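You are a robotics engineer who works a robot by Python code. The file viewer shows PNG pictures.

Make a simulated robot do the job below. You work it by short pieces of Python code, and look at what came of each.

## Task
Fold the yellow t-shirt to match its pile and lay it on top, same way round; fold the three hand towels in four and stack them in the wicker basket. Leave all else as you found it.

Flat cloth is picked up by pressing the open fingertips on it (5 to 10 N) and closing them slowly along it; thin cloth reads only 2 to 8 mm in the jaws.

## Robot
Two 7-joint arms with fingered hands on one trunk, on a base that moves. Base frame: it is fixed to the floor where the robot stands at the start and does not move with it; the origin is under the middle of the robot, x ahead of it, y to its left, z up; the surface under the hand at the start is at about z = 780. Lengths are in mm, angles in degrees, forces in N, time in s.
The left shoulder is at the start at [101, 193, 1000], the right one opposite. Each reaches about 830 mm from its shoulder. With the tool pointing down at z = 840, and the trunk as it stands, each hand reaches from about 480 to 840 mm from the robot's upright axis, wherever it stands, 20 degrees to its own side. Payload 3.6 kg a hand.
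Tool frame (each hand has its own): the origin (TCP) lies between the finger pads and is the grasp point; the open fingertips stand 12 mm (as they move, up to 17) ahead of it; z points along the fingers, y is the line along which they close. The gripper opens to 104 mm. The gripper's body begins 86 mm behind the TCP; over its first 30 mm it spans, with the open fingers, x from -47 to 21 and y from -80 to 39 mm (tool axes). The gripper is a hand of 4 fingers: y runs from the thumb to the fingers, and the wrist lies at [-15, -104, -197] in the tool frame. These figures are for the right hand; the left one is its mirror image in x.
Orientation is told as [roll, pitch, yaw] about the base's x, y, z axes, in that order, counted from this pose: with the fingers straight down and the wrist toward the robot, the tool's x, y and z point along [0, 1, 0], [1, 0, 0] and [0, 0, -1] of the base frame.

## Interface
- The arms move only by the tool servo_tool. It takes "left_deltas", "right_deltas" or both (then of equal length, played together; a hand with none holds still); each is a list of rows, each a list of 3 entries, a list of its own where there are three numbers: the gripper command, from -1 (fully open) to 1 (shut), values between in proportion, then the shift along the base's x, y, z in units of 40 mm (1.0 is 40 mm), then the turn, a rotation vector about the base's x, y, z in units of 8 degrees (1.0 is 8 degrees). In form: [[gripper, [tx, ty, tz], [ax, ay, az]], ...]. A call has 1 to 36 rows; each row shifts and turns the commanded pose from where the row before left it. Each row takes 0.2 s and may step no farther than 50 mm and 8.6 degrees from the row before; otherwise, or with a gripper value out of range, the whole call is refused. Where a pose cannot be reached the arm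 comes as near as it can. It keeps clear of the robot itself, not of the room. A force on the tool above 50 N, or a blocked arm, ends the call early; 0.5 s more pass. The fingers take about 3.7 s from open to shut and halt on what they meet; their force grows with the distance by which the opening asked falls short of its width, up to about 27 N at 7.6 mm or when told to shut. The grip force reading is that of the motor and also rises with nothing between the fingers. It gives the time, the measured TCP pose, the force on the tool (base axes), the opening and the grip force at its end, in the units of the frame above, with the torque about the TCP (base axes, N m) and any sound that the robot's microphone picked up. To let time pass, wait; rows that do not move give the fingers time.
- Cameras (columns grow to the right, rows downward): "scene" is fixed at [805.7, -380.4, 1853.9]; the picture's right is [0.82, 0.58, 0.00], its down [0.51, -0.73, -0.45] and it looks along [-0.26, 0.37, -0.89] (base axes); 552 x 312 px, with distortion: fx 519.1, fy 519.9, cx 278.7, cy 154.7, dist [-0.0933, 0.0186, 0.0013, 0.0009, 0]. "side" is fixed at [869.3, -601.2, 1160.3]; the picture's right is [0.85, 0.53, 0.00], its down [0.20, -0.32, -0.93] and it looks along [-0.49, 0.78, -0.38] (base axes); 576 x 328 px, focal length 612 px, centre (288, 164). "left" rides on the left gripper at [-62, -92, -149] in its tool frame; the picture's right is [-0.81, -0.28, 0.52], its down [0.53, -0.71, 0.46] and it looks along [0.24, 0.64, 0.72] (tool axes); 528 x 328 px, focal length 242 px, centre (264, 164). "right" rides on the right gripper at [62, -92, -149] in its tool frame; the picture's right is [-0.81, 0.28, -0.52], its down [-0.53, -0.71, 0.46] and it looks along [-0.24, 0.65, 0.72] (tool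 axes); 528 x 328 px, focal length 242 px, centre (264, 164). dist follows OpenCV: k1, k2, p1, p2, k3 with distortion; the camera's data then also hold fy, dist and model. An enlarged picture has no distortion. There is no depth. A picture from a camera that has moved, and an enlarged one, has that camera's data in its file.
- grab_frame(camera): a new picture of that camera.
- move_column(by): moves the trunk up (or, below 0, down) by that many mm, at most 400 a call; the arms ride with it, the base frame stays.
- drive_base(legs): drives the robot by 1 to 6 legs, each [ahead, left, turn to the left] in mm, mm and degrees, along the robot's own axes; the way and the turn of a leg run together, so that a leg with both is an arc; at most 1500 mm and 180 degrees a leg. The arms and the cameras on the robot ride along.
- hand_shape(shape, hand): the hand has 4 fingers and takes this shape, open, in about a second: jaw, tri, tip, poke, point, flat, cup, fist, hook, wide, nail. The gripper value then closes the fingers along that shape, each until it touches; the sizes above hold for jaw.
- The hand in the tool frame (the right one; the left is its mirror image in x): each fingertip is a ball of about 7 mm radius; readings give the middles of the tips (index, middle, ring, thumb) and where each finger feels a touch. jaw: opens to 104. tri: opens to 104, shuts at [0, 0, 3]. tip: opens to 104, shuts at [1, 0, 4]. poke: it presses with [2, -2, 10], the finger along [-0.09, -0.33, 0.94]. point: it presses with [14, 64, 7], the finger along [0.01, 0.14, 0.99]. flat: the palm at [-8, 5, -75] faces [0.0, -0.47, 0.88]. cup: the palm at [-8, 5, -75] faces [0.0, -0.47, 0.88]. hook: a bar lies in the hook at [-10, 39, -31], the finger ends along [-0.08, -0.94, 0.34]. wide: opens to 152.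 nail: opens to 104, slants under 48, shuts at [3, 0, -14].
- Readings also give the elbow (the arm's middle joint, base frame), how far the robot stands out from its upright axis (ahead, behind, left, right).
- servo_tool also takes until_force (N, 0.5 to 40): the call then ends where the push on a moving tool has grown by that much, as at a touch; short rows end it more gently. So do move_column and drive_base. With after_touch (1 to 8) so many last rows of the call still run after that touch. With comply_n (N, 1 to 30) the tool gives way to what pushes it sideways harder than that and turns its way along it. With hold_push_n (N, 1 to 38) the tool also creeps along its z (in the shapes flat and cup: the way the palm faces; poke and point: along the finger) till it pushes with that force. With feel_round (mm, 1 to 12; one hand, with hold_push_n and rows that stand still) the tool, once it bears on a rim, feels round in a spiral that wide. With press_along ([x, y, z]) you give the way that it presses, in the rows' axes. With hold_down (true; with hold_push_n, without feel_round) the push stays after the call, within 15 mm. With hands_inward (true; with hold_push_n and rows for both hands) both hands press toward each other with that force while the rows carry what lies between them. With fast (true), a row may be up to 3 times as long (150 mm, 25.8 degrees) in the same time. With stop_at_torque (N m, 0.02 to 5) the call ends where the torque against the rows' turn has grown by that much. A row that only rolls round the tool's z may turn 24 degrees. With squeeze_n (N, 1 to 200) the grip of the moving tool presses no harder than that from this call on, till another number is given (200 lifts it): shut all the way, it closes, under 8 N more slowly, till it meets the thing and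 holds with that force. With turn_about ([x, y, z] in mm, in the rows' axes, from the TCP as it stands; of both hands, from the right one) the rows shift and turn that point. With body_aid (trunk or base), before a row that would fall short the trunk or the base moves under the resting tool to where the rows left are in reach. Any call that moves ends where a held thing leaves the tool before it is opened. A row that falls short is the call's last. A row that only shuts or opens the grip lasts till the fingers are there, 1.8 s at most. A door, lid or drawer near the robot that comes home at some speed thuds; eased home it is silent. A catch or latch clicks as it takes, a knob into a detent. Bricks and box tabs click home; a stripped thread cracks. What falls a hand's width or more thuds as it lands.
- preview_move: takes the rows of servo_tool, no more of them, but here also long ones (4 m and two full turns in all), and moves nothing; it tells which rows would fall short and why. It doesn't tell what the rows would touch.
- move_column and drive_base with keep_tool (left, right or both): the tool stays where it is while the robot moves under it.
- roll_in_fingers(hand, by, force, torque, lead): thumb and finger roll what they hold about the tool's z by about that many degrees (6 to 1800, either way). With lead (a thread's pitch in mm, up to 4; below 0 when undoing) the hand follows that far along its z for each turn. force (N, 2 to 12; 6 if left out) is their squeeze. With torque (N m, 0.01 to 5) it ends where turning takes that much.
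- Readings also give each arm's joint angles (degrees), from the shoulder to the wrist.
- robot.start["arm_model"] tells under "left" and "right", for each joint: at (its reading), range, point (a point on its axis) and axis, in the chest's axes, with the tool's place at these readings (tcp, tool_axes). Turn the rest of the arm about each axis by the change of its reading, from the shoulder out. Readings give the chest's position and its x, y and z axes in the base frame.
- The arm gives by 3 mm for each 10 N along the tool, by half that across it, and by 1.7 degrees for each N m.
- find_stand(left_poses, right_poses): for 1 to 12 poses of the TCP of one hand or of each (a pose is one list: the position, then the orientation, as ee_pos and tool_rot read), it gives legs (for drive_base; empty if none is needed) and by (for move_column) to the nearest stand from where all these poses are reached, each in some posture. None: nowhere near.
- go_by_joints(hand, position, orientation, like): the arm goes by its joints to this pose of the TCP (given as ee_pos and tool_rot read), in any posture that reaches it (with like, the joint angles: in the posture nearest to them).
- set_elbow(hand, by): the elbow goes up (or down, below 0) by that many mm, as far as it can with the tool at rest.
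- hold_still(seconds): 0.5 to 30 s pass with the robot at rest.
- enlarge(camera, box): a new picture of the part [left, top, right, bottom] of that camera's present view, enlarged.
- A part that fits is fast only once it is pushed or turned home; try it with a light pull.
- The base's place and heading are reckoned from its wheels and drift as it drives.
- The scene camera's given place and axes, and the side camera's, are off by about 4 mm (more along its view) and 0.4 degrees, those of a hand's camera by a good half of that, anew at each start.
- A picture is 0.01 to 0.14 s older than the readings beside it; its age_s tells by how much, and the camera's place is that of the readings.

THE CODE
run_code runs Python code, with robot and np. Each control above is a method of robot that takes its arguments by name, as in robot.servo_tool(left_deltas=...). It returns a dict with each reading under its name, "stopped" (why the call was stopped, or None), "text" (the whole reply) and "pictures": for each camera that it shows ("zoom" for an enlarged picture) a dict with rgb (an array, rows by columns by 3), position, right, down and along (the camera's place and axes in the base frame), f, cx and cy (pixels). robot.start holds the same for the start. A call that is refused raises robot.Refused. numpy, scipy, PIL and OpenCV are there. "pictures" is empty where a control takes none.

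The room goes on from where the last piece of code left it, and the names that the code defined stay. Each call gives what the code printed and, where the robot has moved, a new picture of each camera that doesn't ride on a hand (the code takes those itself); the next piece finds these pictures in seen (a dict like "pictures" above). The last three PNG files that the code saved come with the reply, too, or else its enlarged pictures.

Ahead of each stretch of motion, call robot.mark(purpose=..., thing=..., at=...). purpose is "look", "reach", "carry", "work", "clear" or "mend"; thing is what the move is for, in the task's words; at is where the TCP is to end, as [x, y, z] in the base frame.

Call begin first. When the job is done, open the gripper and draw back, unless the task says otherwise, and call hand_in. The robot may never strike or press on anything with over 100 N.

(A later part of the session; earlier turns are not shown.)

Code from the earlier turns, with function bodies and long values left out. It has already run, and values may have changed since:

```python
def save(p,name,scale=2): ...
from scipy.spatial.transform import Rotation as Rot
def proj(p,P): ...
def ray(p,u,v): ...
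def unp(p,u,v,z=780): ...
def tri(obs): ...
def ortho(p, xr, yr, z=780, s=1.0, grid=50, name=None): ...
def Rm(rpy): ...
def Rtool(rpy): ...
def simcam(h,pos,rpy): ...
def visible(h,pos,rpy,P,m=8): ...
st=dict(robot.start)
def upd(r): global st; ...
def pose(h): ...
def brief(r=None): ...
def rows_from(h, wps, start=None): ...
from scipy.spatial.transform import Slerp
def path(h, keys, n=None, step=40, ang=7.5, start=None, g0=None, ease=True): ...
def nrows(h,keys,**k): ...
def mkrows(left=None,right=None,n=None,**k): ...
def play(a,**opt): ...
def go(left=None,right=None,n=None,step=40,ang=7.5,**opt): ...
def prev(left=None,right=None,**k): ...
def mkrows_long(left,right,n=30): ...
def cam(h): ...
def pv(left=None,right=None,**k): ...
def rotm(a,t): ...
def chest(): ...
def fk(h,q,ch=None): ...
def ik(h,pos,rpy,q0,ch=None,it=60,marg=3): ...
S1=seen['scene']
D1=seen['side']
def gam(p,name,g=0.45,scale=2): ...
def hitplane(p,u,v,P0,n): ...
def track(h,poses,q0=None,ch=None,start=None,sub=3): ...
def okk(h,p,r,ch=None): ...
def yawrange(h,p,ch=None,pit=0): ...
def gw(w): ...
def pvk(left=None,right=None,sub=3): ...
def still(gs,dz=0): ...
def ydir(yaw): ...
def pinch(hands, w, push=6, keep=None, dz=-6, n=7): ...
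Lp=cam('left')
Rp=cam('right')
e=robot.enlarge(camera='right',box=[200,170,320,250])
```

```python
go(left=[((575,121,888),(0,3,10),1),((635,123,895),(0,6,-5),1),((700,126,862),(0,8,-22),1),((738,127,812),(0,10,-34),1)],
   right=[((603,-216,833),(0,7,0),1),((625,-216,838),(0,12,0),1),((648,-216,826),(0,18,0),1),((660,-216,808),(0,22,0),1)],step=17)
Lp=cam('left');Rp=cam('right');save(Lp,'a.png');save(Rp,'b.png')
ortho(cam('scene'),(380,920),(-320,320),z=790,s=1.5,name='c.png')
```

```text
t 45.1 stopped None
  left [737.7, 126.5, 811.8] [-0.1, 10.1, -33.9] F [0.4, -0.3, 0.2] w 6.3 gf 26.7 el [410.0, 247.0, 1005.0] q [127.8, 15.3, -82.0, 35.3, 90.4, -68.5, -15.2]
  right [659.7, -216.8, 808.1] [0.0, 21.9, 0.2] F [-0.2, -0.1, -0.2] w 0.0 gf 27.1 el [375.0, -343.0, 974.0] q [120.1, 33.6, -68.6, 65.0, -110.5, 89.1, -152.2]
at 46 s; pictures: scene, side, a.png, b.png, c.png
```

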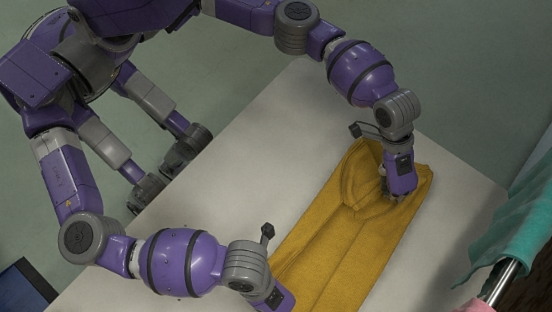

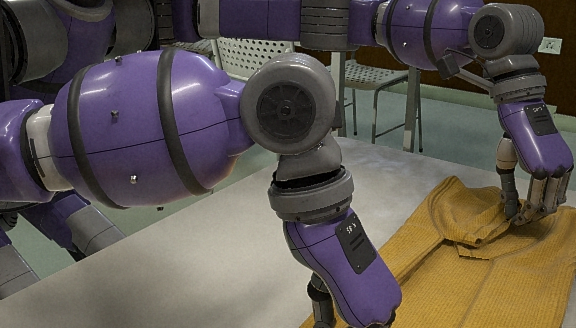

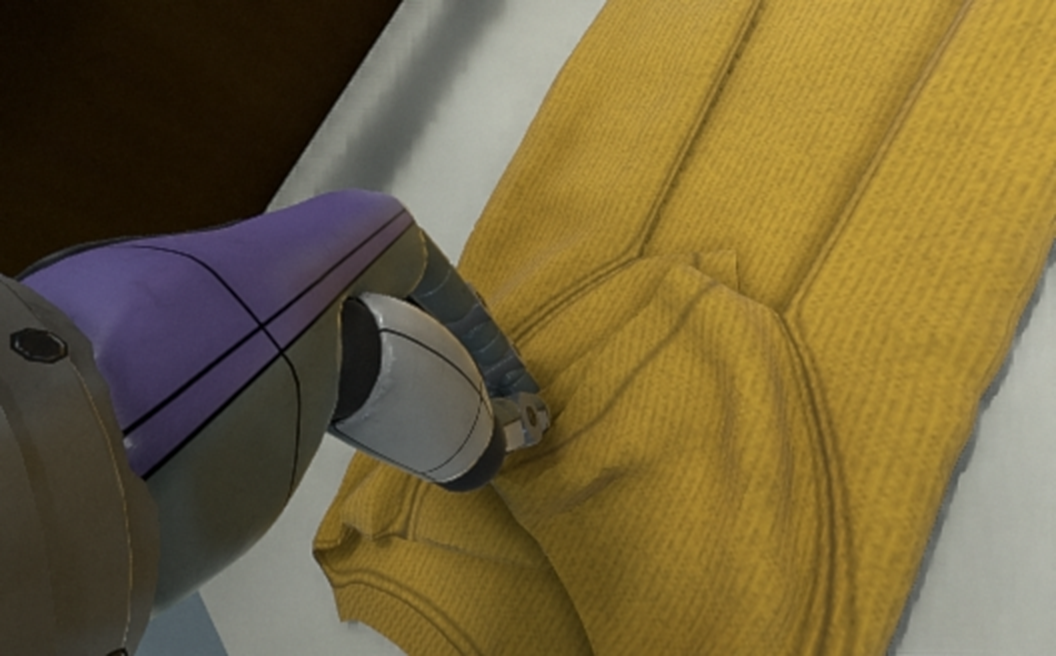

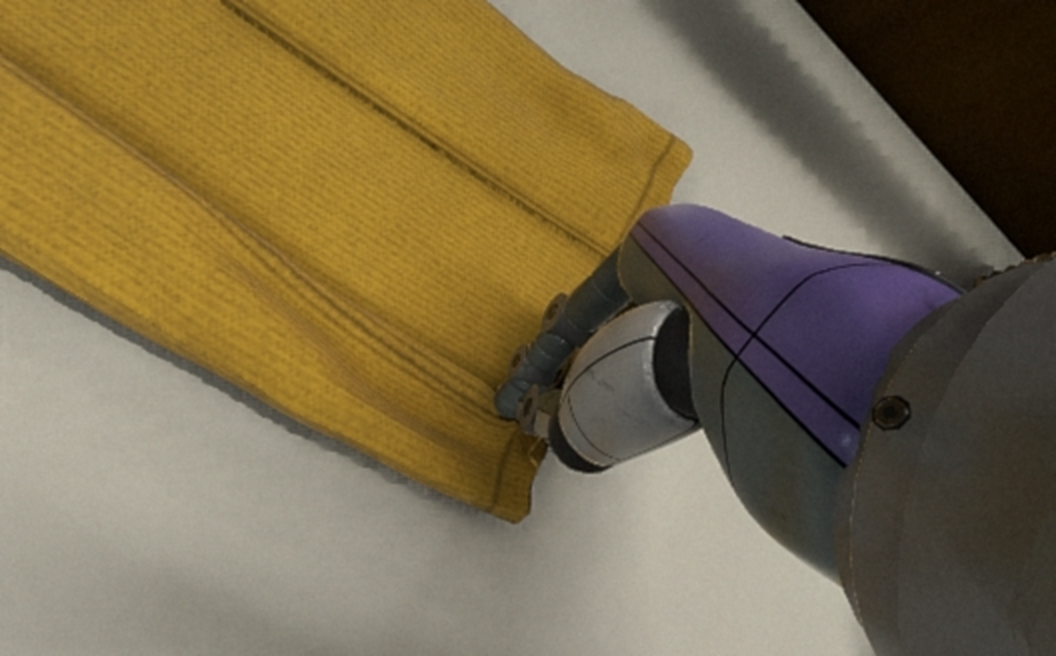

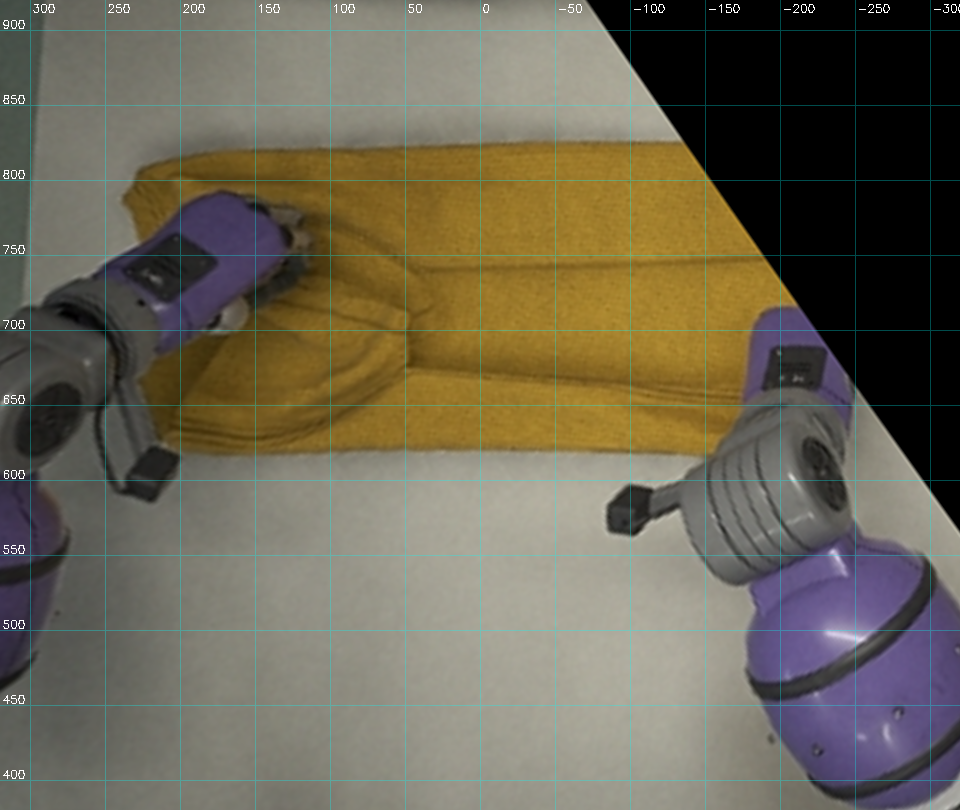

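```python
go(left=[((755,126,812),(0,10,-30),1)],right=[((690,-216,807),(0,22,0),1)],step=10)
Lp=cam('left');Rp=cam('right');save(Rp,'b.png')
ortho(Rp,(380,920),(-320,320),z=790,s=1.5,name='a.png')
ortho(cam('scene'),(380,920),(-320,320),z=790,s=1.5,name='c.png')
```

```text
t 47.3 stopped None
  left [755.1, 126.0, 812.0] [0.2, 9.8, -30.2] F [-0.2, -0.3, 0.4] w 6.3 gf 27.2 el [414.0, 196.0, 1011.0] q [128.8, 5.8, -80.7, 16.2, 90.8, -68.0, -21.6]
  right [690.2, -215.6, 807.1] [-0.2, 22.3, -0.4] F [-0.4, -0.5, -0.2] w 0.0 gf 26.9 el [393.0, -306.0, 984.0] q [122.6, 26.2, -69.4, 49.5, -111.2, 86.9, -159.1]
at 47 s; pictures: scene, side, b.png, a.png, c.png
```

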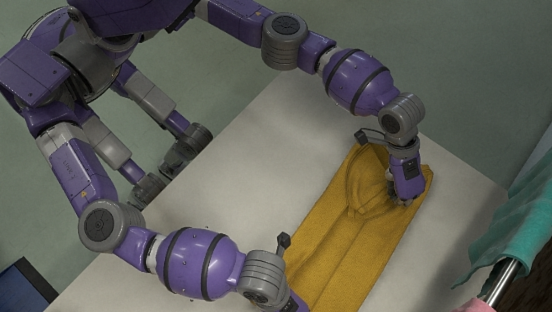

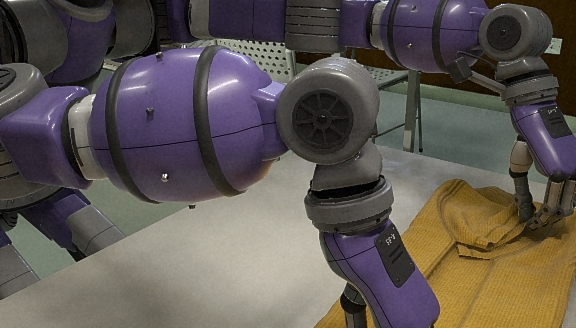

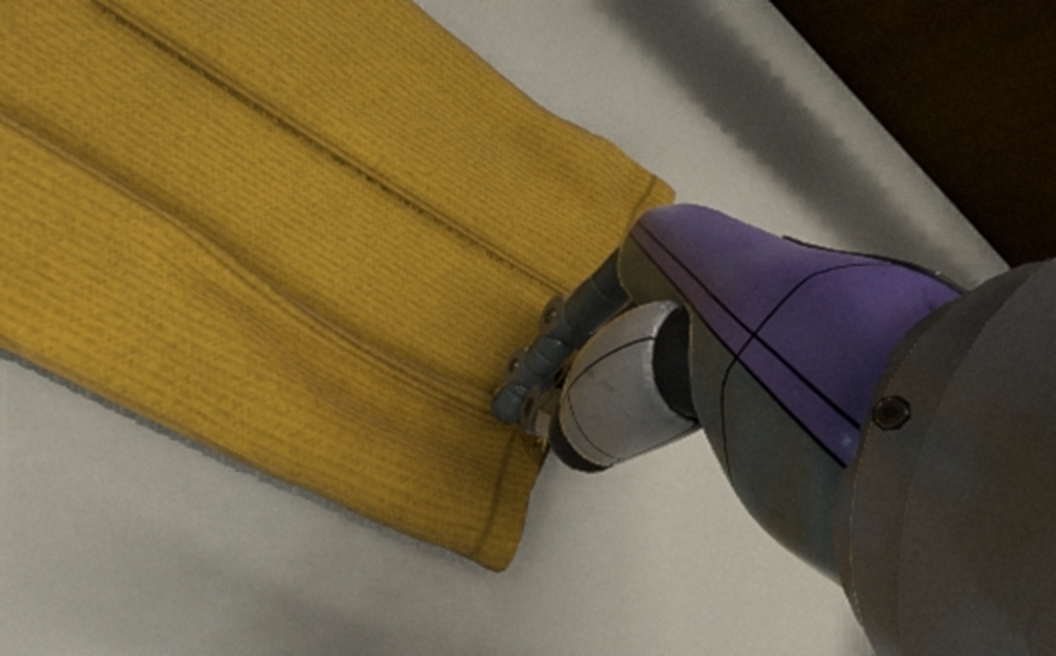

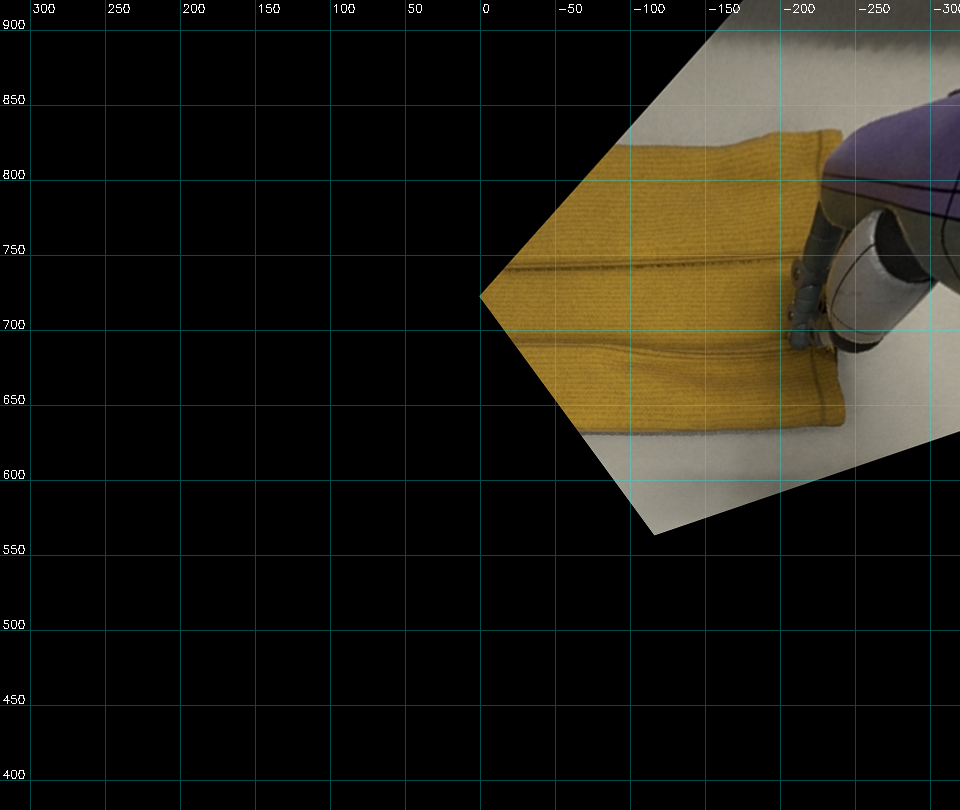

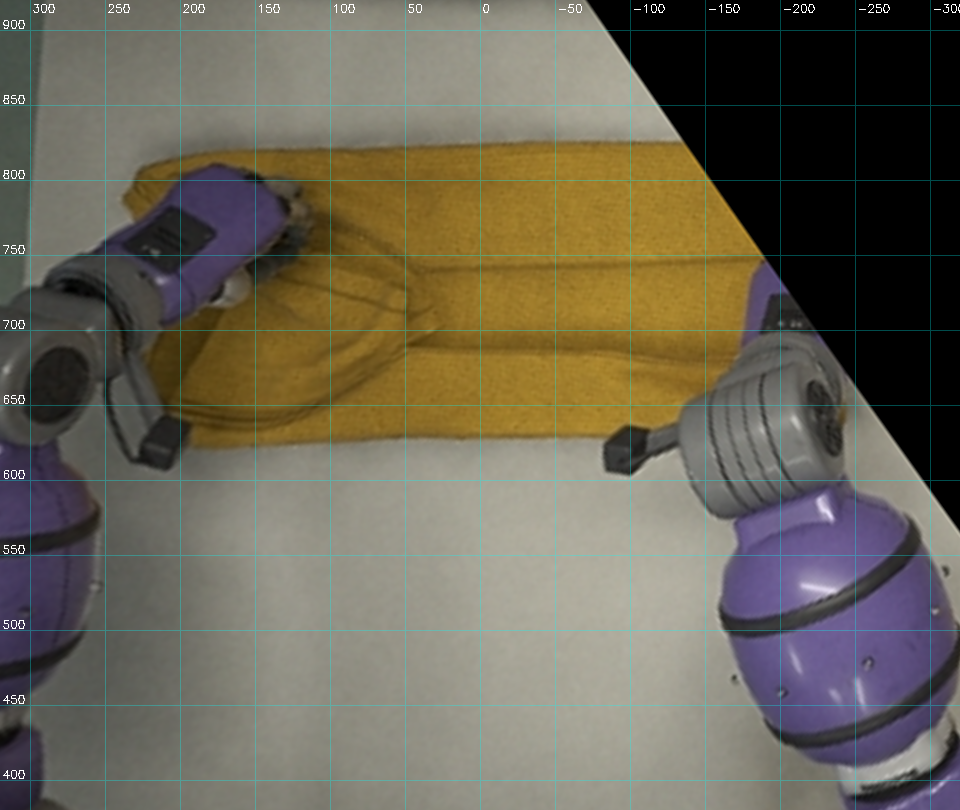

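```python
robot.mark(purpose='clear',thing='yellow t-shirt',at=[690,100,920])
g4=gw(26)
go(left=[((759,124,817),(0,9,-30),g4)],right=[((700,-216,812),(0,22,0),g4)],n=4)
go(left=[((752,124,850),(0,4,-30),g4),((680,100,925),(0,0,-35),g4)],right=[((700,-216,845),(0,16,0),g4),((600,-215,925),(0,0,0),g4)])
L4=cam('left');R4=cam('right');S4=cam('scene')
save(L4,'a.png');b=ortho(R4,(500,920),(-320,320),z=790,s=1.5,name='b.png');c=ortho(S4,(500,920),(-320,320),z=790,s=1.5,name='c.png')
```

```text
t 48.7 stopped None
  left [757.7, 124.7, 816.6] [0.1, 9.2, -29.6] F [0.1, -0.3, 0.4] w 24.8 gf 0.2 el [414.0, 184.0, 1015.0] q [129.5, 3.7, -80.0, 11.7, 91.1, -67.8, -23.5]
  right [700.0, -215.9, 811.7] [0.1, 21.9, 0.2] F [-0.1, 0.1, -0.3] w 25.7 gf 0.0 el [397.0, -293.0, 990.0] q [123.8, 23.8, -69.3, 44.1, -111.0, 85.9, -162.3]
t 50.3 stopped None
  left [680.3, 99.6, 925.9] [0.0, -0.2, -35.3] F [0.3, -0.1, 0.0] w 24.9 gf 0.1 el [376.0, 335.0, 1047.0] q [137.2, 32.4, -81.7, 72.9, 89.6, -67.9, 6.5]
  right [599.9, -215.4, 924.9] [0.0, -0.3, -0.1] F [0.3, -0.3, -0.3] w 25.7 gf 0.0 el [315.0, -422.0, 1001.0] q [125.0, 51.9, -63.0, 104.6, -114.4, 89.9, -133.0]
at 50 s; pictures: scene, side, a.png, b.png, c.png
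```

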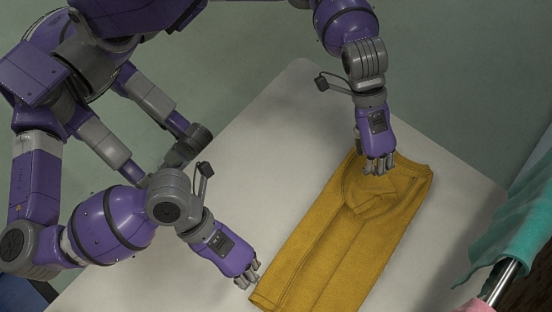

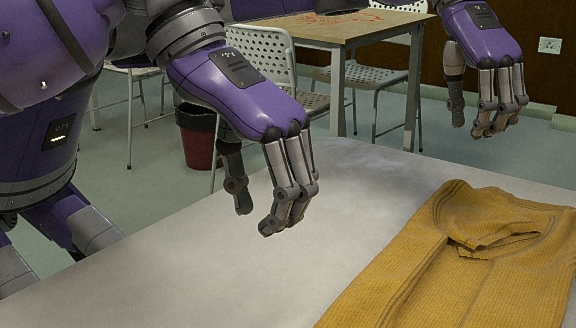

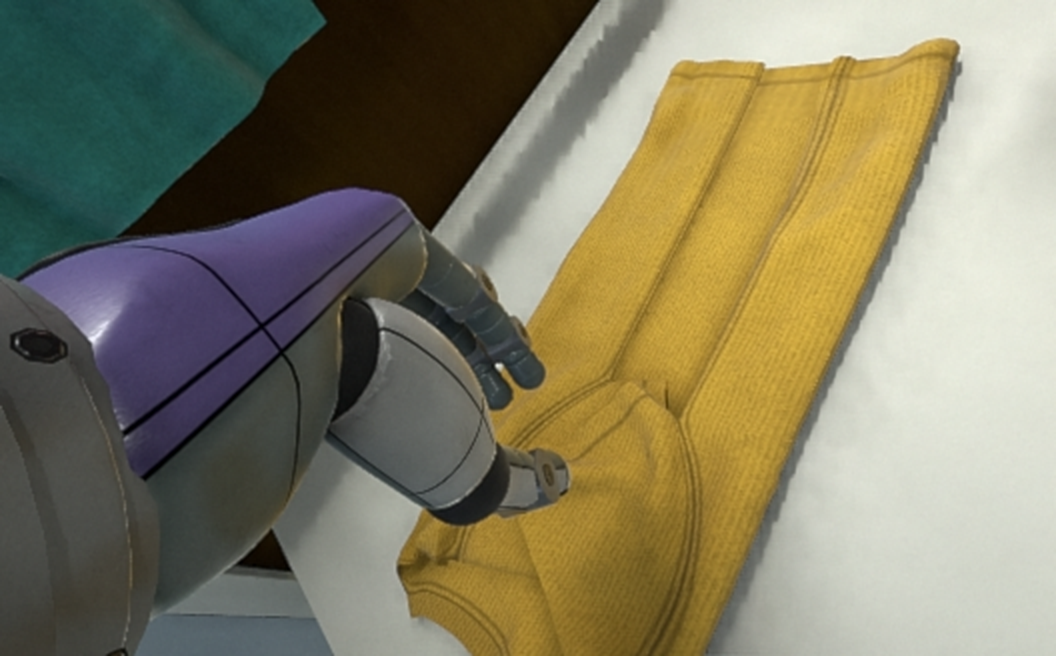

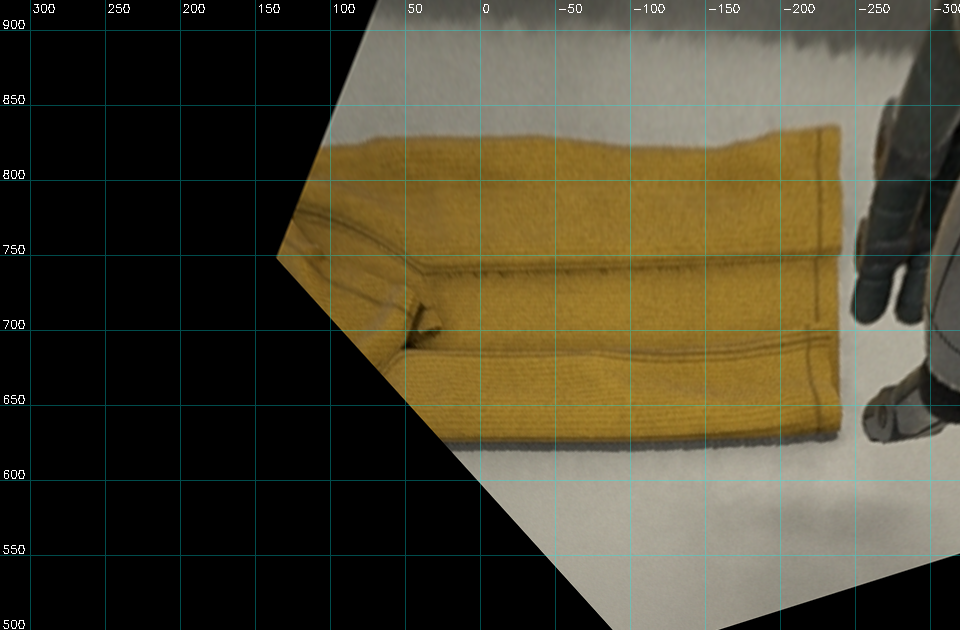

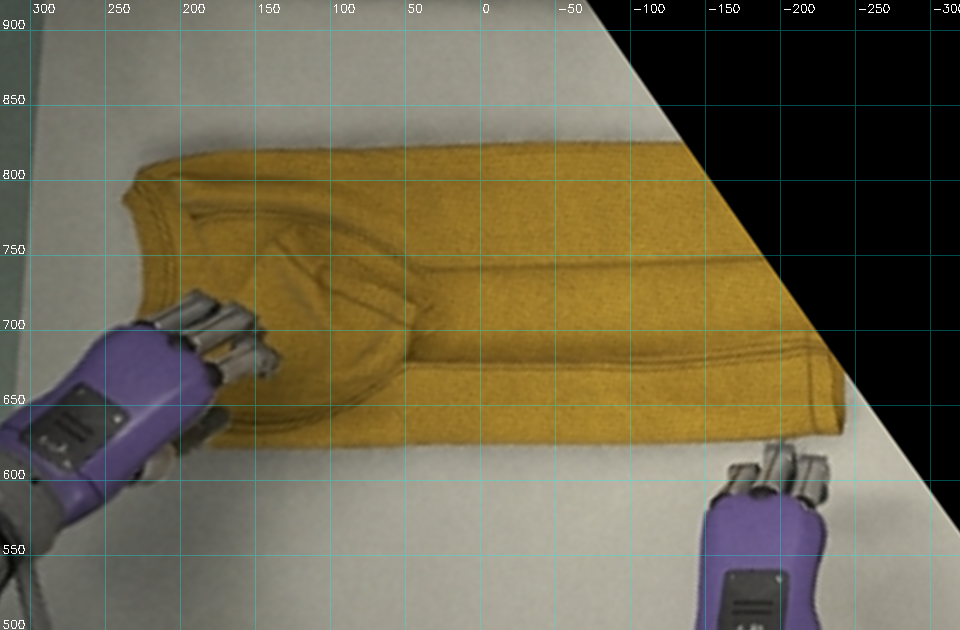

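```python
CH0=(np.array([85.3+1.5,0,1012.]),np.array(robot.start['chest axes']).T)
def chest_at(bx,by,hd,c0=None):
    c0=c0 or CH0;Rz=Rm((0,0,hd));return (np.array([bx,by,0])+Rz@c0[0],Rz@c0[1])
def ori(yaw,pitch=0,roll=0):
    # yaw about z, then pitch about the hand's own lateral axis (+ = fingers toward the wrist side), roll about the closing axis
    return Rm((0,0,yaw))@Rm((roll,pitch,0))
def rpy(R): return tuple(Rot.from_matrix(R).as_euler('xyz',degrees=True))
def feas(h,poses,ch,q0=None,sub=2):
    o=track(h,poses,q0=q0,ch=ch,sub=sub);return max(max(e[1]/2,e[2]) for e in o),o
def bdist(bx,by): return (335.4+(by+32.3)*0.06-bx)
out=[]
for hd in (0,-15,-30,-45):
  for bx in (120,160,200):
    for by in (-50,0,50,100,150,200,250,300):
      ch=chest_at(bx,by,hd)
      s=[]
      for (yl,yr) in ((-105,-80),(-90,-60),(-60,-30),(-55,35)):
        a=feas('left',[((805,-222,795),(0,0,yl))],ch,sub=4)[0]<1 and feas('right',[((658,-222,795),(0,0,yr))],ch,sub=4)[0]<1
        b=feas('left',[((795,200,800),(0,0,yl))],ch,sub=4)[0]<1 and feas('right',[((650,200,800),(0,0,yr))],ch,sub=4)[0]<1
        s.append(('A' if a else '-')+('B' if b else '-'))
      print(hd,bx,by,round(bdist(bx,by)),s)
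```

```text
0 120 -50 214 ['--', '--', 'A-', 'AB']
0 120 0 217 ['--', '--', '--', '-B']
0 120 50 220 ['--', '--', '-B', '-B']
0 120 100 223 ['--', '-B', '-B', '-B']
0 120 150 226 ['--', '-B', '-B', '-B']
0 120 200 229 ['--', '-B', '-B', '-B']
0 120 250 232 ['--', '-B', '-B', '-B']
0 120 300 235 ['--', '--', '-B', '-B']
0 160 -50 174 ['--', '--', 'A-', 'AB']
0 160 0 177 ['--', '--', 'A-', 'AB']
0 160 50 180 ['--', '--', '-B', '-B']
0 160 100 183 ['-B', '-B', '-B', '-B']
0 160 150 186 ['-B', '-B', '-B', '-B']
0 160 200 189 ['-B', '-B', '-B', '-B']
0 160 250 192 ['-B', '-B', '-B', '-B']
0 160 300 195 ['--', '-B', '-B', '-B']
0 200 -50 134 ['--', 'A-', 'A-', 'AB']
0 200 0 137 ['--', '--', 'A-', 'AB']
0 200 50 140 ['--', '--', '-B', '-B']
0 200 100 143 ['-B', '-B', '-B', '-B']
0 200 150 146 ['-B', '-B', '-B', '-B']
0 200 200 149 ['-B', '-B', '-B', '-B']
0 200 250 152 ['-B', '-B', '-B', '-B']
0 200 300 155 ['-B', '-B', '-B', '-B']
-15 120 -50 214 ['--', 'A-', 'A-', 'A-']
-15 120 0 217 ['--', '--', 'A-', 'A-']
-15 120 50 220 ['--', '--', 'A-', '-B']
-15 120 100 223 ['--', '--', '--', '-B']
-15 120 150 226 ['--', '--', '-B', '-B']
-15 120 200 229 ['--', '-B', '-B', '-B']
-15 120 250 232 ['-B', '-B', '-B', '-B']
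-15 120 300 235 ['-B', '-B', '-B', '-B']
-15 160 -50 174 ['A-', 'A-', 'A-', 'A-']
-15 160 0 177 ['--', 'A-', 'A-', 'AB']
-15 160 50 180 ['--', '--', 'A-', '-B']
-15 160 100 183 ['--', '--', 'A-', '-B']
-15 160 150 186 ['--', '--', '-B', '-B']
-15 160 200 189 ['-B', '-B', '-B', '-B']
-15 160 250 192 ['-B', '-B', '-B', '-B']
-15 160 300 195 ['-B', '-B', '-B', '-B']
-15 200 -50 134 ['A-', 'A-', 'A-', 'A-']
-15 200 0 137 ['A-', 'A-', 'A-', 'AB']
-15 200 50 140 ['A-', 'A-', 'A-', '-B']
-15 200 100 143 ['--', 'A-', 'A-', '-B']
-15 200 150 146 ['--', '--', 'AB', '-B']
-15 200 200 149 ['-B', '-B', '-B', '-B']
-15 200 250 152 ['-B', '-B', '-B', '-B']
-15 200 300 155 ['-B', '-B', '-B', '-B']
-30 120 -50 214 ['A-', 'A-', 'A-', 'A-']
-30 120 0 217 ['A-', 'A-', 'A-', '--']
-30 120 50 220 ['--', 'A-', 'A-', '--']
-30 120 100 223 ['--', '--', 'A-', '--']
-30 120 150 226 ['--', '--', 'A-', '-B']
-30 120 200 229 ['--', '--', '--', '-B']
-30 120 250 232 ['--', '--', '-B', '-B']
-30 120 300 235 ['--', '-B', '-B', '-B']
-30 160 -50 174 ['A-', 'A-', 'A-', 'A-']
-30 160 0 177 ['A-', 'A-', 'A-', '--']
-30 160 50 180 ['A-', 'A-', 'A-', '--']
-30 160 100 183 ['--', 'A-', 'A-', '-B']
-30 160 150 186 ['--', '--', 'A-', '-B']
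-30 160 200 189 ['--', '--', '--', '-B']
-30 160 250 192 ['--', '--', '-B', '-B']
-30 160 300 195 ['-B', '-B', '-B', '-B']
-30 200 -50 134 ['A-', 'A-', 'A-', 'A-']
-30 200 0 137 ['A-', 'A-', 'A-', 'A-']
-30 200 50 140 ['A-', 'A-', 'A-', '--']
-30 200 100 143 ['A-', 'A-', 'A-', '-B']
-30 200 150 146 ['A-', 'A-', 'A-', '-B']
-30 200 200 149 ['--', '--', 'AB', '-B']
-30 200 250 152 ['--', '-B', '-B', '-B']
-30 200 300 155 ['-B', '-B', '-B', '-B']
-45 120 -50 214 ['--', '--', 'A-', '--']
-45 120 0 217 ['--', '--', 'A-', '--']
-45 120 50 220 ['--', 'A-', 'A-', '--']
-45 120 100 223 ['A-', 'A-', 'A-', '--']
-45 120 150 226 ['--', 'A-', 'A-', '--']
-45 120 200 229 ['--', '--', 'A-', '--']
-45 120 250 232 ['--', '--', '--', '--']
-45 120 300 235 ['--', '--', '--', '--']
-45 160 -50 174 ['--', '--', 'A-', '--']
-45 160 0 177 ['--', 'A-', 'A-', '--']
-45 160 50 180 ['A-', 'A-', 'A-', '--']
-45 160 100 183 ['A-', 'A-', 'A-', '--']
-45 160 150 186 ['A-', 'A-', 'A-', '--']
-45 160 200 189 ['--', 'A-', 'A-', '--']
-45 160 250 192 ['--', '--', 'A-', '-B']
-45 160 300 195 ['--', '--', '--', '-B']
-45 200 -50 134 ['--', 'A-', 'A-', 'A-']
-45 200 0 137 ['A-', 'A-', 'A-', '--']
-45 200 50 140 ['A-', 'A-', 'A-', '--']
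-45 200 100 143 ['A-', 'A-', 'A-', '--']
-45 200 150 146 ['A-', 'A-', 'A-', '--']
-45 200 200 149 ['A-', 'A-', 'A-', '-B']
-45 200 250 152 ['--', 'A-', 'A-', '-B']
-45 200 300 155 ['--', '--', 'AB', '-B']
at 50 s; pictures: none, as the robot has not moved
```

```python
def P6(p,r): return [float(v) for v in list(p)+list(r)]
for yl,yr in((-100,-72),(-85,-55)):
  for ys in([-222],[240],[-222,240],[30,240],[-222,30]):
    r=robot.find_stand(left_poses=[P6((798,y,797),(0,0,yl)) for y in ys],right_poses=[P6((652,y,797),(0,0,yr)) for y in ys])
    print(yl,yr,ys,r['text'].replace('\n',' | ')[:200])
for nm,u,v,y in(('Lknee',204,133,120),('Lknee',211,140,120),('Rknee',163,185,-120),('Lheel',157,168,70),('Rheel',127,207,-165),('belly',120,70,0)):
    print(nm,hitplane(S1,u,v,(0,y,0),(0,1,0)))
print('belly side',hitplane(D1,80,150,(0,0,0),(0,1,0)),hitplane(D1,103,60,(0,0,0),(0,1,0)),hitplane(D1,120,232,(0,120,0),(0,1,0)))
```

```text
-100 -72 [-222] legs: [[225.0, -150.0, 0.0], [0.0, 0.0, -15.0]] | by: 0.0
-100 -72 [240] legs: [[375.0, 600.0, 0.0], [0.0, 0.0, -30.0]] | by: 0.0
-100 -72 [-222, 240] legs: None | by: None
-100 -72 [30, 240] legs: [[450.0, 600.0, 0.0], [0.0, 0.0, -60.0]] | by: 0.0
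-100 -72 [-222, 30] legs: [[300.0, 0.0, 0.0], [0.0, 0.0, -15.0]] | by: 100.0
-85 -55 [-222] legs: [[225.0, -75.0, 0.0], [0.0, 0.0, -15.0]] | by: 0.0
-85 -55 [240] legs: [[225.0, 525.0, 0.0], [0.0, 0.0, -30.0]] | by: -100.0
-85 -55 [-222, 240] legs: None | by: None
-85 -55 [30, 240] legs: [[300.0, 0.0, 0.0], [0.0, 0.0, 15.0]] | by: 100.0
-85 -55 [-222, 30] legs: [[300.0, -75.0, 0.0]] | by: 100.0
Lknee [174.6 120.  483. ]
Lknee [199.2 120.  464.6]
Rknee [ 263.1 -120.   654.3]
Lheel [-113.4   70.   -25.3]
Rheel [  41.1 -165.   265.1]
belly [ 75.8   0.  860.9]
belly side [ 91.4   0.  807. ] [170.6   0.  963.4] [ 22.8 120.  581.9]
at 50 s; pictures: scene, side
```

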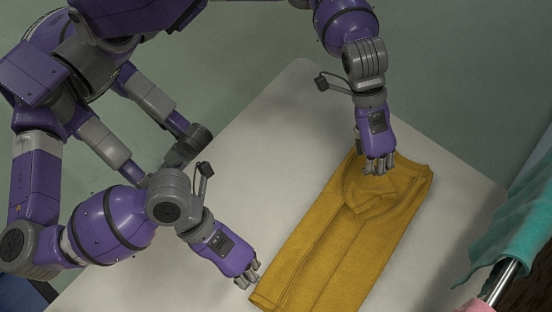

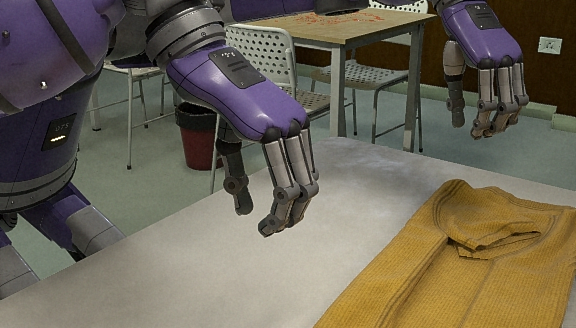

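```python
def basepose(): return np.array(st['robot x, y, heading'],float)
def tobase(b,p,r):
    c=basepose();T=Rm((0,0,c[2]-b[2]))
    R=r if np.ndim(r)==2 else Rm(r)
    return np.array([c[0],c[1],0])+T@(np.array(p,float)-[b[0],b[1],0]),T@R
def pvb(b,left=None,right=None,sub=3,short=True):
    a={}
    for h,ks in(('left',left),('right',right)):
        if not ks:continue
        p,r=pose(h);R=Rm(r);w=[]
        for k in ks:
            p2,R2=tobase(b,k[0],k[1]) if b is not None else (np.array(k[0],float),k[1] if np.ndim(k[1])==2 else Rm(k[1]))
            sl=Slerp([0,1],Rot.from_matrix([R,R2]))
            for s in np.linspace(0,1,sub+1)[1:]: w.append((p+(p2-p)*s,sl(s).as_matrix(),k[2] if len(k)>2 else 0.5))
            p=p2;R=R2
        a[h+'_deltas']=rows_from(h,w)
    t=robot.preview_move(**a)['text']
    t=' | '.join(l for l in t.split('\n') if 'fingertips' not in l)
    if short:
        import re
        t=re.sub(r'; (another posture|with body_aid|the last pose|no posture|a shift|with the trunk).*?(\)(?= \|)|\)$)',')',t)
    return t
def two(y,yl,yr,xl=798,xr=652,z=797):
    return [((xl,y,z+90),(0,0,yl)),((xl,y,z),(0,0,yl))],[((xr,y,z+90),(0,0,yr)),((xr,y,z),(0,0,yr))]
for b in((160,0,-28),(160,-50,-15),(180,-30,-20),(180,-100,-10)):
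    for yl,yr in((-100,-72),(-90,-55)): print('A',b,yl,yr,pvb(b,*two(-222,yl,yr)))
for b in((160,170,0),(170,240,-15),(170,200,-5),(150,240,0)):
    for yl,yr in((-100,-72),(-90,-55)): print('B',b,yl,yr,pvb(b,*two(235,yl,yr)))
```

```text
A (160, 0, -28) -100 -72 every row is in reach
A (160, 0, -28) -90 -55 every row is in reach
A (160, -50, -15) -100 -72 every row is in reach
A (160, -50, -15) -90 -55 every row is in reach
A (180, -30, -20) -100 -72 every row is in reach
A (180, -30, -20) -90 -55 every row is in reach
A (180, -100, -10) -100 -72 every row is in reach
A (180, -100, -10) -90 -55 every row is in reach
B (160, 170, 0) -100 -72 left hand would fall short: row 3 (row 3: the arm would meet the other arm; short by 4.0 mm and 4.0 degrees) | right hand would fall short: row 3, 4, 5, 6 (row 3: the arm would meet the other arm; short by 27.0 mm and 6.0 degrees)
B (160, 170, 0) -90 -55 every row is in reach
B (170, 240, -15) -100 -72 every row is in reach
B (170, 240, -15) -90 -55 every row is in reach
B (170, 200, -5) -100 -72 every row is in reach
B (170, 200, -5) -90 -55 every row is in reach
B (150, 240, 0) -100 -72 left hand would fall short: row 3, 4 (row 3: the arm would meet the other arm; short by 7.0 mm and 4.0 degrees) | right hand would fall short: row 3, 4 (row 3: the arm would meet the other arm; short by 20.0 mm and 6.0 degrees)
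B (150, 240, 0) -90 -55 every row is in reach
at 50 s; pictures: scene, side
```

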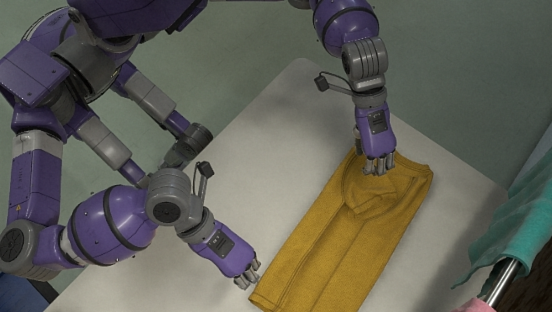

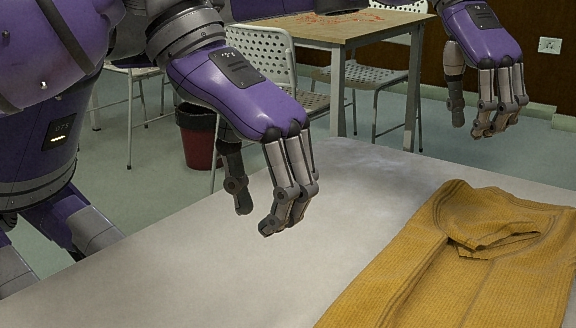

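```python
def okp(t): return t.startswith('every row')
for b in((190,0,0),(190,30,-8),(190,60,-12),(200,80,-12),(200,100,-15),(170,-20,0)):
    ch=chest_at(*b);s=''
    for nm,y in(('A',-212),('C',35),('B',225)):
        best=None
        for yl,yr in((-100,-72),(-90,-60),(-80,-50),(-70,-42),(-60,-32),(-70,-15),(-70,0),(-70,20),(-70,35),(-50,0)):
            l,r_=two(y,yl,yr)
            if feas('left',l,ch)[0]<1 and feas('right',r_,ch)[0]<1 and okp(pvb(b,l,r_)): best=(yl,yr);break
        s+=f' {nm}{best}'
    print(b,round(bdist(b[0],b[1])),s)
```

```text
(190, 0, 0) 147  A(-80, -50) C(-100, -72) B(-70, 0)
(190, 30, -8) 149  A(-90, -60) C(-100, -72) B(-70, 20)
(190, 60, -12) 151  A(-90, -60) C(-100, -72) B(-70, 0)
(200, 80, -12) 142  A(-90, -60) C(-100, -72) B(-70, 0)
(200, 100, -15) 143  A(-90, -60) C(-100, -72) B(-70, 0)
(170, -20, 0) 166  A(-80, -50) C(-90, -60) B(-70, 0)
at 50 s; pictures: scene, side
```

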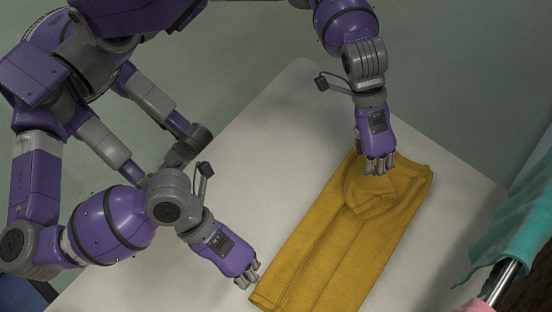

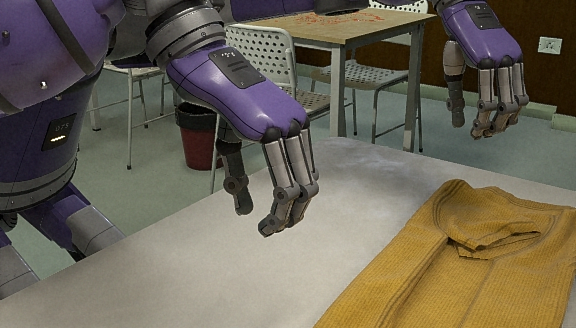

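```python
for hd in(-6,-10):
  for bx in(150,160):
    for by in(-110,-70,-30):
        print('A',(bx,by,hd),[okp(pvb((bx,by,hd),*two(-205,yl,yr,xl=803,xr=660))) for yl,yr in((-95,-65),(-85,-55),(-75,-50))])
    for by in(180,220,260):
        print('B',(bx,by,hd),[okp(pvb((bx,by,hd),*two(228,yl,yr,xl=795,xr=652))) for yl,yr in((-100,-70),(-95,-60),(-90,-50))])
    for by in(40,80,120):
        print('C',(bx,by,hd),[okp(pvb((bx,by,hd),*two(35,yl,yr,xl=795,xr=652))) for yl,yr in((-105,-78),(-100,-70),(-90,-60))])
```

```text
A (150, -110, -6) [True, True, True]
A (150, -70, -6) [False, True, True]
A (150, -30, -6) [False, True, True]
B (150, 180, -6) [False, True, True]
B (150, 220, -6) [False, True, True]
B (150, 260, -6) [True, True, True]
C (150, 40, -6) [False, False, True]
C (150, 80, -6) [True, True, True]
C (150, 120, -6) [True, True, True]
A (160, -110, -6) [True, True, True]
A (160, -70, -6) [True, True, True]
A (160, -30, -6) [False, True, True]
B (160, 180, -6) [False, True, True]
B (160, 220, -6) [True, True, True]
B (160, 260, -6) [True, True, True]
C (160, 40, -6) [False, True, True]
C (160, 80, -6) [True, True, True]
C (160, 120, -6) [True, True, True]
A (150, -110, -10) [True, True, True]
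A (150, -70, -10) [True, True, True]
A (150, -30, -10) [True, True, True]
B (150, 180, -10) [False, True, True]
B (150, 220, -10) [True, True, True]
B (150, 260, -10) [True, True, True]
C (150, 40, -10) [False, True, True]
C (150, 80, -10) [True, True, True]
C (150, 120, -10) [True, True, True]
A (160, -110, -10) [True, True, True]
A (160, -70, -10) [True, True, True]
A (160, -30, -10) [True, True, True]
B (160, 180, -10) [True, True, True]
B (160, 220, -10) [True, True, True]
B (160, 260, -10) [True, True, True]
C (160, 40, -10) [True, True, True]
C (160, 80, -10) [True, True, True]
C (160, 120, -10) [True, True, True]
at 50 s; pictures: scene, side
```

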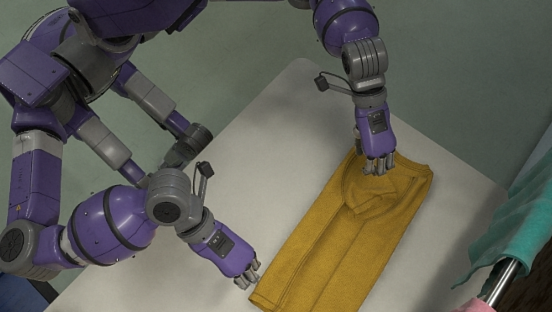

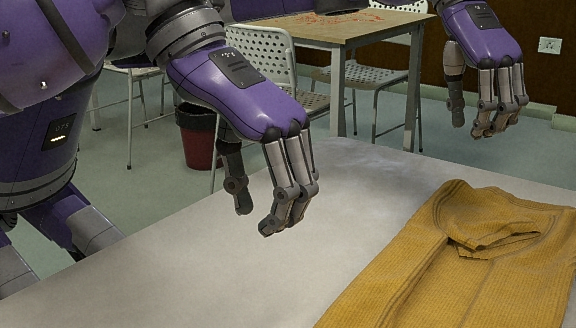

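```python
for hd in(-8,-11):
  for by in(110,130,150,170):
    b=(158,by,hd)
    print(b,'B',[okp(pvb(b,*two(222,yl,yr,xl=795,xr=652))) for yl,yr in((-95,-60),(-90,-50),(-85,-40),(-80,-30))],
          'C',[okp(pvb(b,*two(35,yl,yr,xl=795,xr=652))) for yl,yr in((-105,-78),(-100,-70),(-90,-60))])
```

```text
(158, 110, -8) B [False, False, True, True] C [True, True, True]
(158, 130, -8) B [False, True, True, True] C [True, True, True]
(158, 150, -8) B [True, True, True, True] C [True, True, True]
(158, 170, -8) B [True, True, True, True] C [False, True, True]
(158, 110, -11) B [False, False, False, True] C [True, True, True]
(158, 130, -11) B [False, False, True, True] C [True, True, True]
(158, 150, -11) B [False, True, True, True] C [True, True, True]
(158, 170, -11) B [True, True, True, True] C [True, True, True]
at 50 s; pictures: scene, side
```

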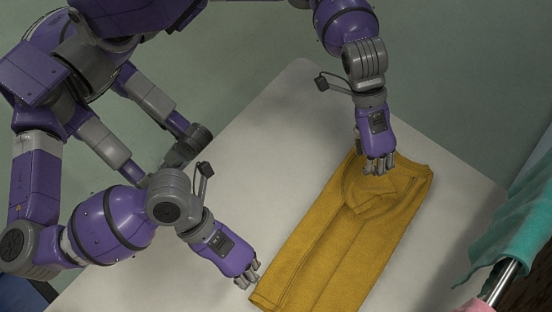

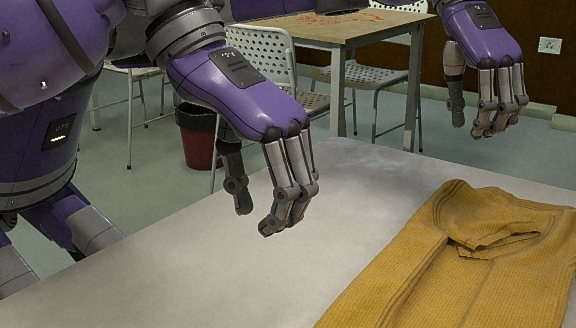

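```python
def leg_to(b):
    c=basepose();th=b[2]-c[2];d=Rm((0,0,-(c[2]+th/2)))@np.array([b[0]-c[0],b[1]-c[1],0])
    k=1 if abs(th)<1e-3 else np.radians(th/2)/np.sin(np.radians(th/2))
    return [float(d[0]*k),float(d[1]*k),float(th)]
def drive(*bs,**opt):
    legs=[];c0=list(st['robot x, y, heading'])
    for b in bs:
        legs.append(leg_to(b));st['robot x, y, heading']=list(b)
    st['robot x, y, heading']=c0
    r=upd(robot.drive_base(legs=legs,**opt));brief();print('base',st['robot x, y, heading'],st['chest position']);return r
def keyb(b,p,r,g_):
    p2,R2=tobase(b,p,r);return (p2,rpy(R2),g_)
A=(158,-45,-9);g5=gw(44)
kl=[keyb(A,(803,-195,885),(0,0,-90),g5)];kr=[keyb(A,(660,-205,885),(0,0,-62),g5)]
print(kl,kr,pv(kl,kr))
robot.mark(purpose='reach',thing='yellow t-shirt',at=[803,-205,795])
go(left=kl,right=kr)
r=drive(A);print(r['text'][:300])
L5=cam('left');R5=cam('right');save(L5,'a.png');save(R5,'b.png');ortho(R5,(500,920),(-420,220),z=790,s=1.5,name='c.png')
```

```text
[(array([659. , -44.2, 885. ]), (np.float64(0.0), np.float64(0.0), np.float64(-80.99999999999999)), 0.15384615384615385)] [(array([519.3, -76.4, 885. ]), (np.float64(0.0), np.float64(0.0), np.float64(-53.0)), 0.15384615384615385)] every row is in reach
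t 52.5 stopped None
  left [659.2, -44.6, 884.7] [-0.3, 0.2, -81.0] F [-0.1, -0.1, 0.1] w 42.4 gf 0.0 el [414.0, 202.0, 1021.0] q [130.4, 6.9, -73.4, 43.7, 105.3, -77.0, -44.9]
  right [519.9, -75.8, 885.5] [0.3, 0.0, -52.8] F [-0.1, 0.0, -0.5] w 41.5 gf 0.0 el [389.0, -286.0, 1081.0] q [144.2, 22.7, -92.9, 107.8, -101.6, 115.0, -48.3]
t 54.4 stopped None
  left [801.8, -195.2, 884.7] [-0.2, -0.1, -89.9] F [0.0, 0.1, 0.1] w 42.4 gf 0.0 el [598.0, 88.0, 1020.0] q [130.3, 7.1, -73.3, 44.2, 105.2, -76.7, -44.7]
  right [658.8, -204.0, 885.2] [0.1, 0.2, -61.7] F [-0.2, 0.2, -0.1] w 41.6 gf 0.2 el [497.0, -392.0, 1081.0] q [144.1, 22.8, -92.7, 107.9, -101.5, 115.0, -48.5]
base [151.9, -47.7, -8.8] [242.2, -61.6, 1011.5]
clock: 54.4
left_ee_pos: [801.8, -195.2, 884.7]
left_tool_rot: [-0.2, -0.1, -89.9]
left_force: [0.0, 0.1, 0.1]
left_wrist_torque: [0.0, -0.01, -0.01]
left_grip_width: 42.4
left_grip_force: 0.0
left_shape: jaw
left_fingertips: [[-6.4, 29.5, 3.7], [11.0, 28.7, 4.3], [27.6, 28.9, 1.2], [-0.3, -29.6, 2.
at 54 s; pictures: scene, side, a.png, b.png, c.png
```

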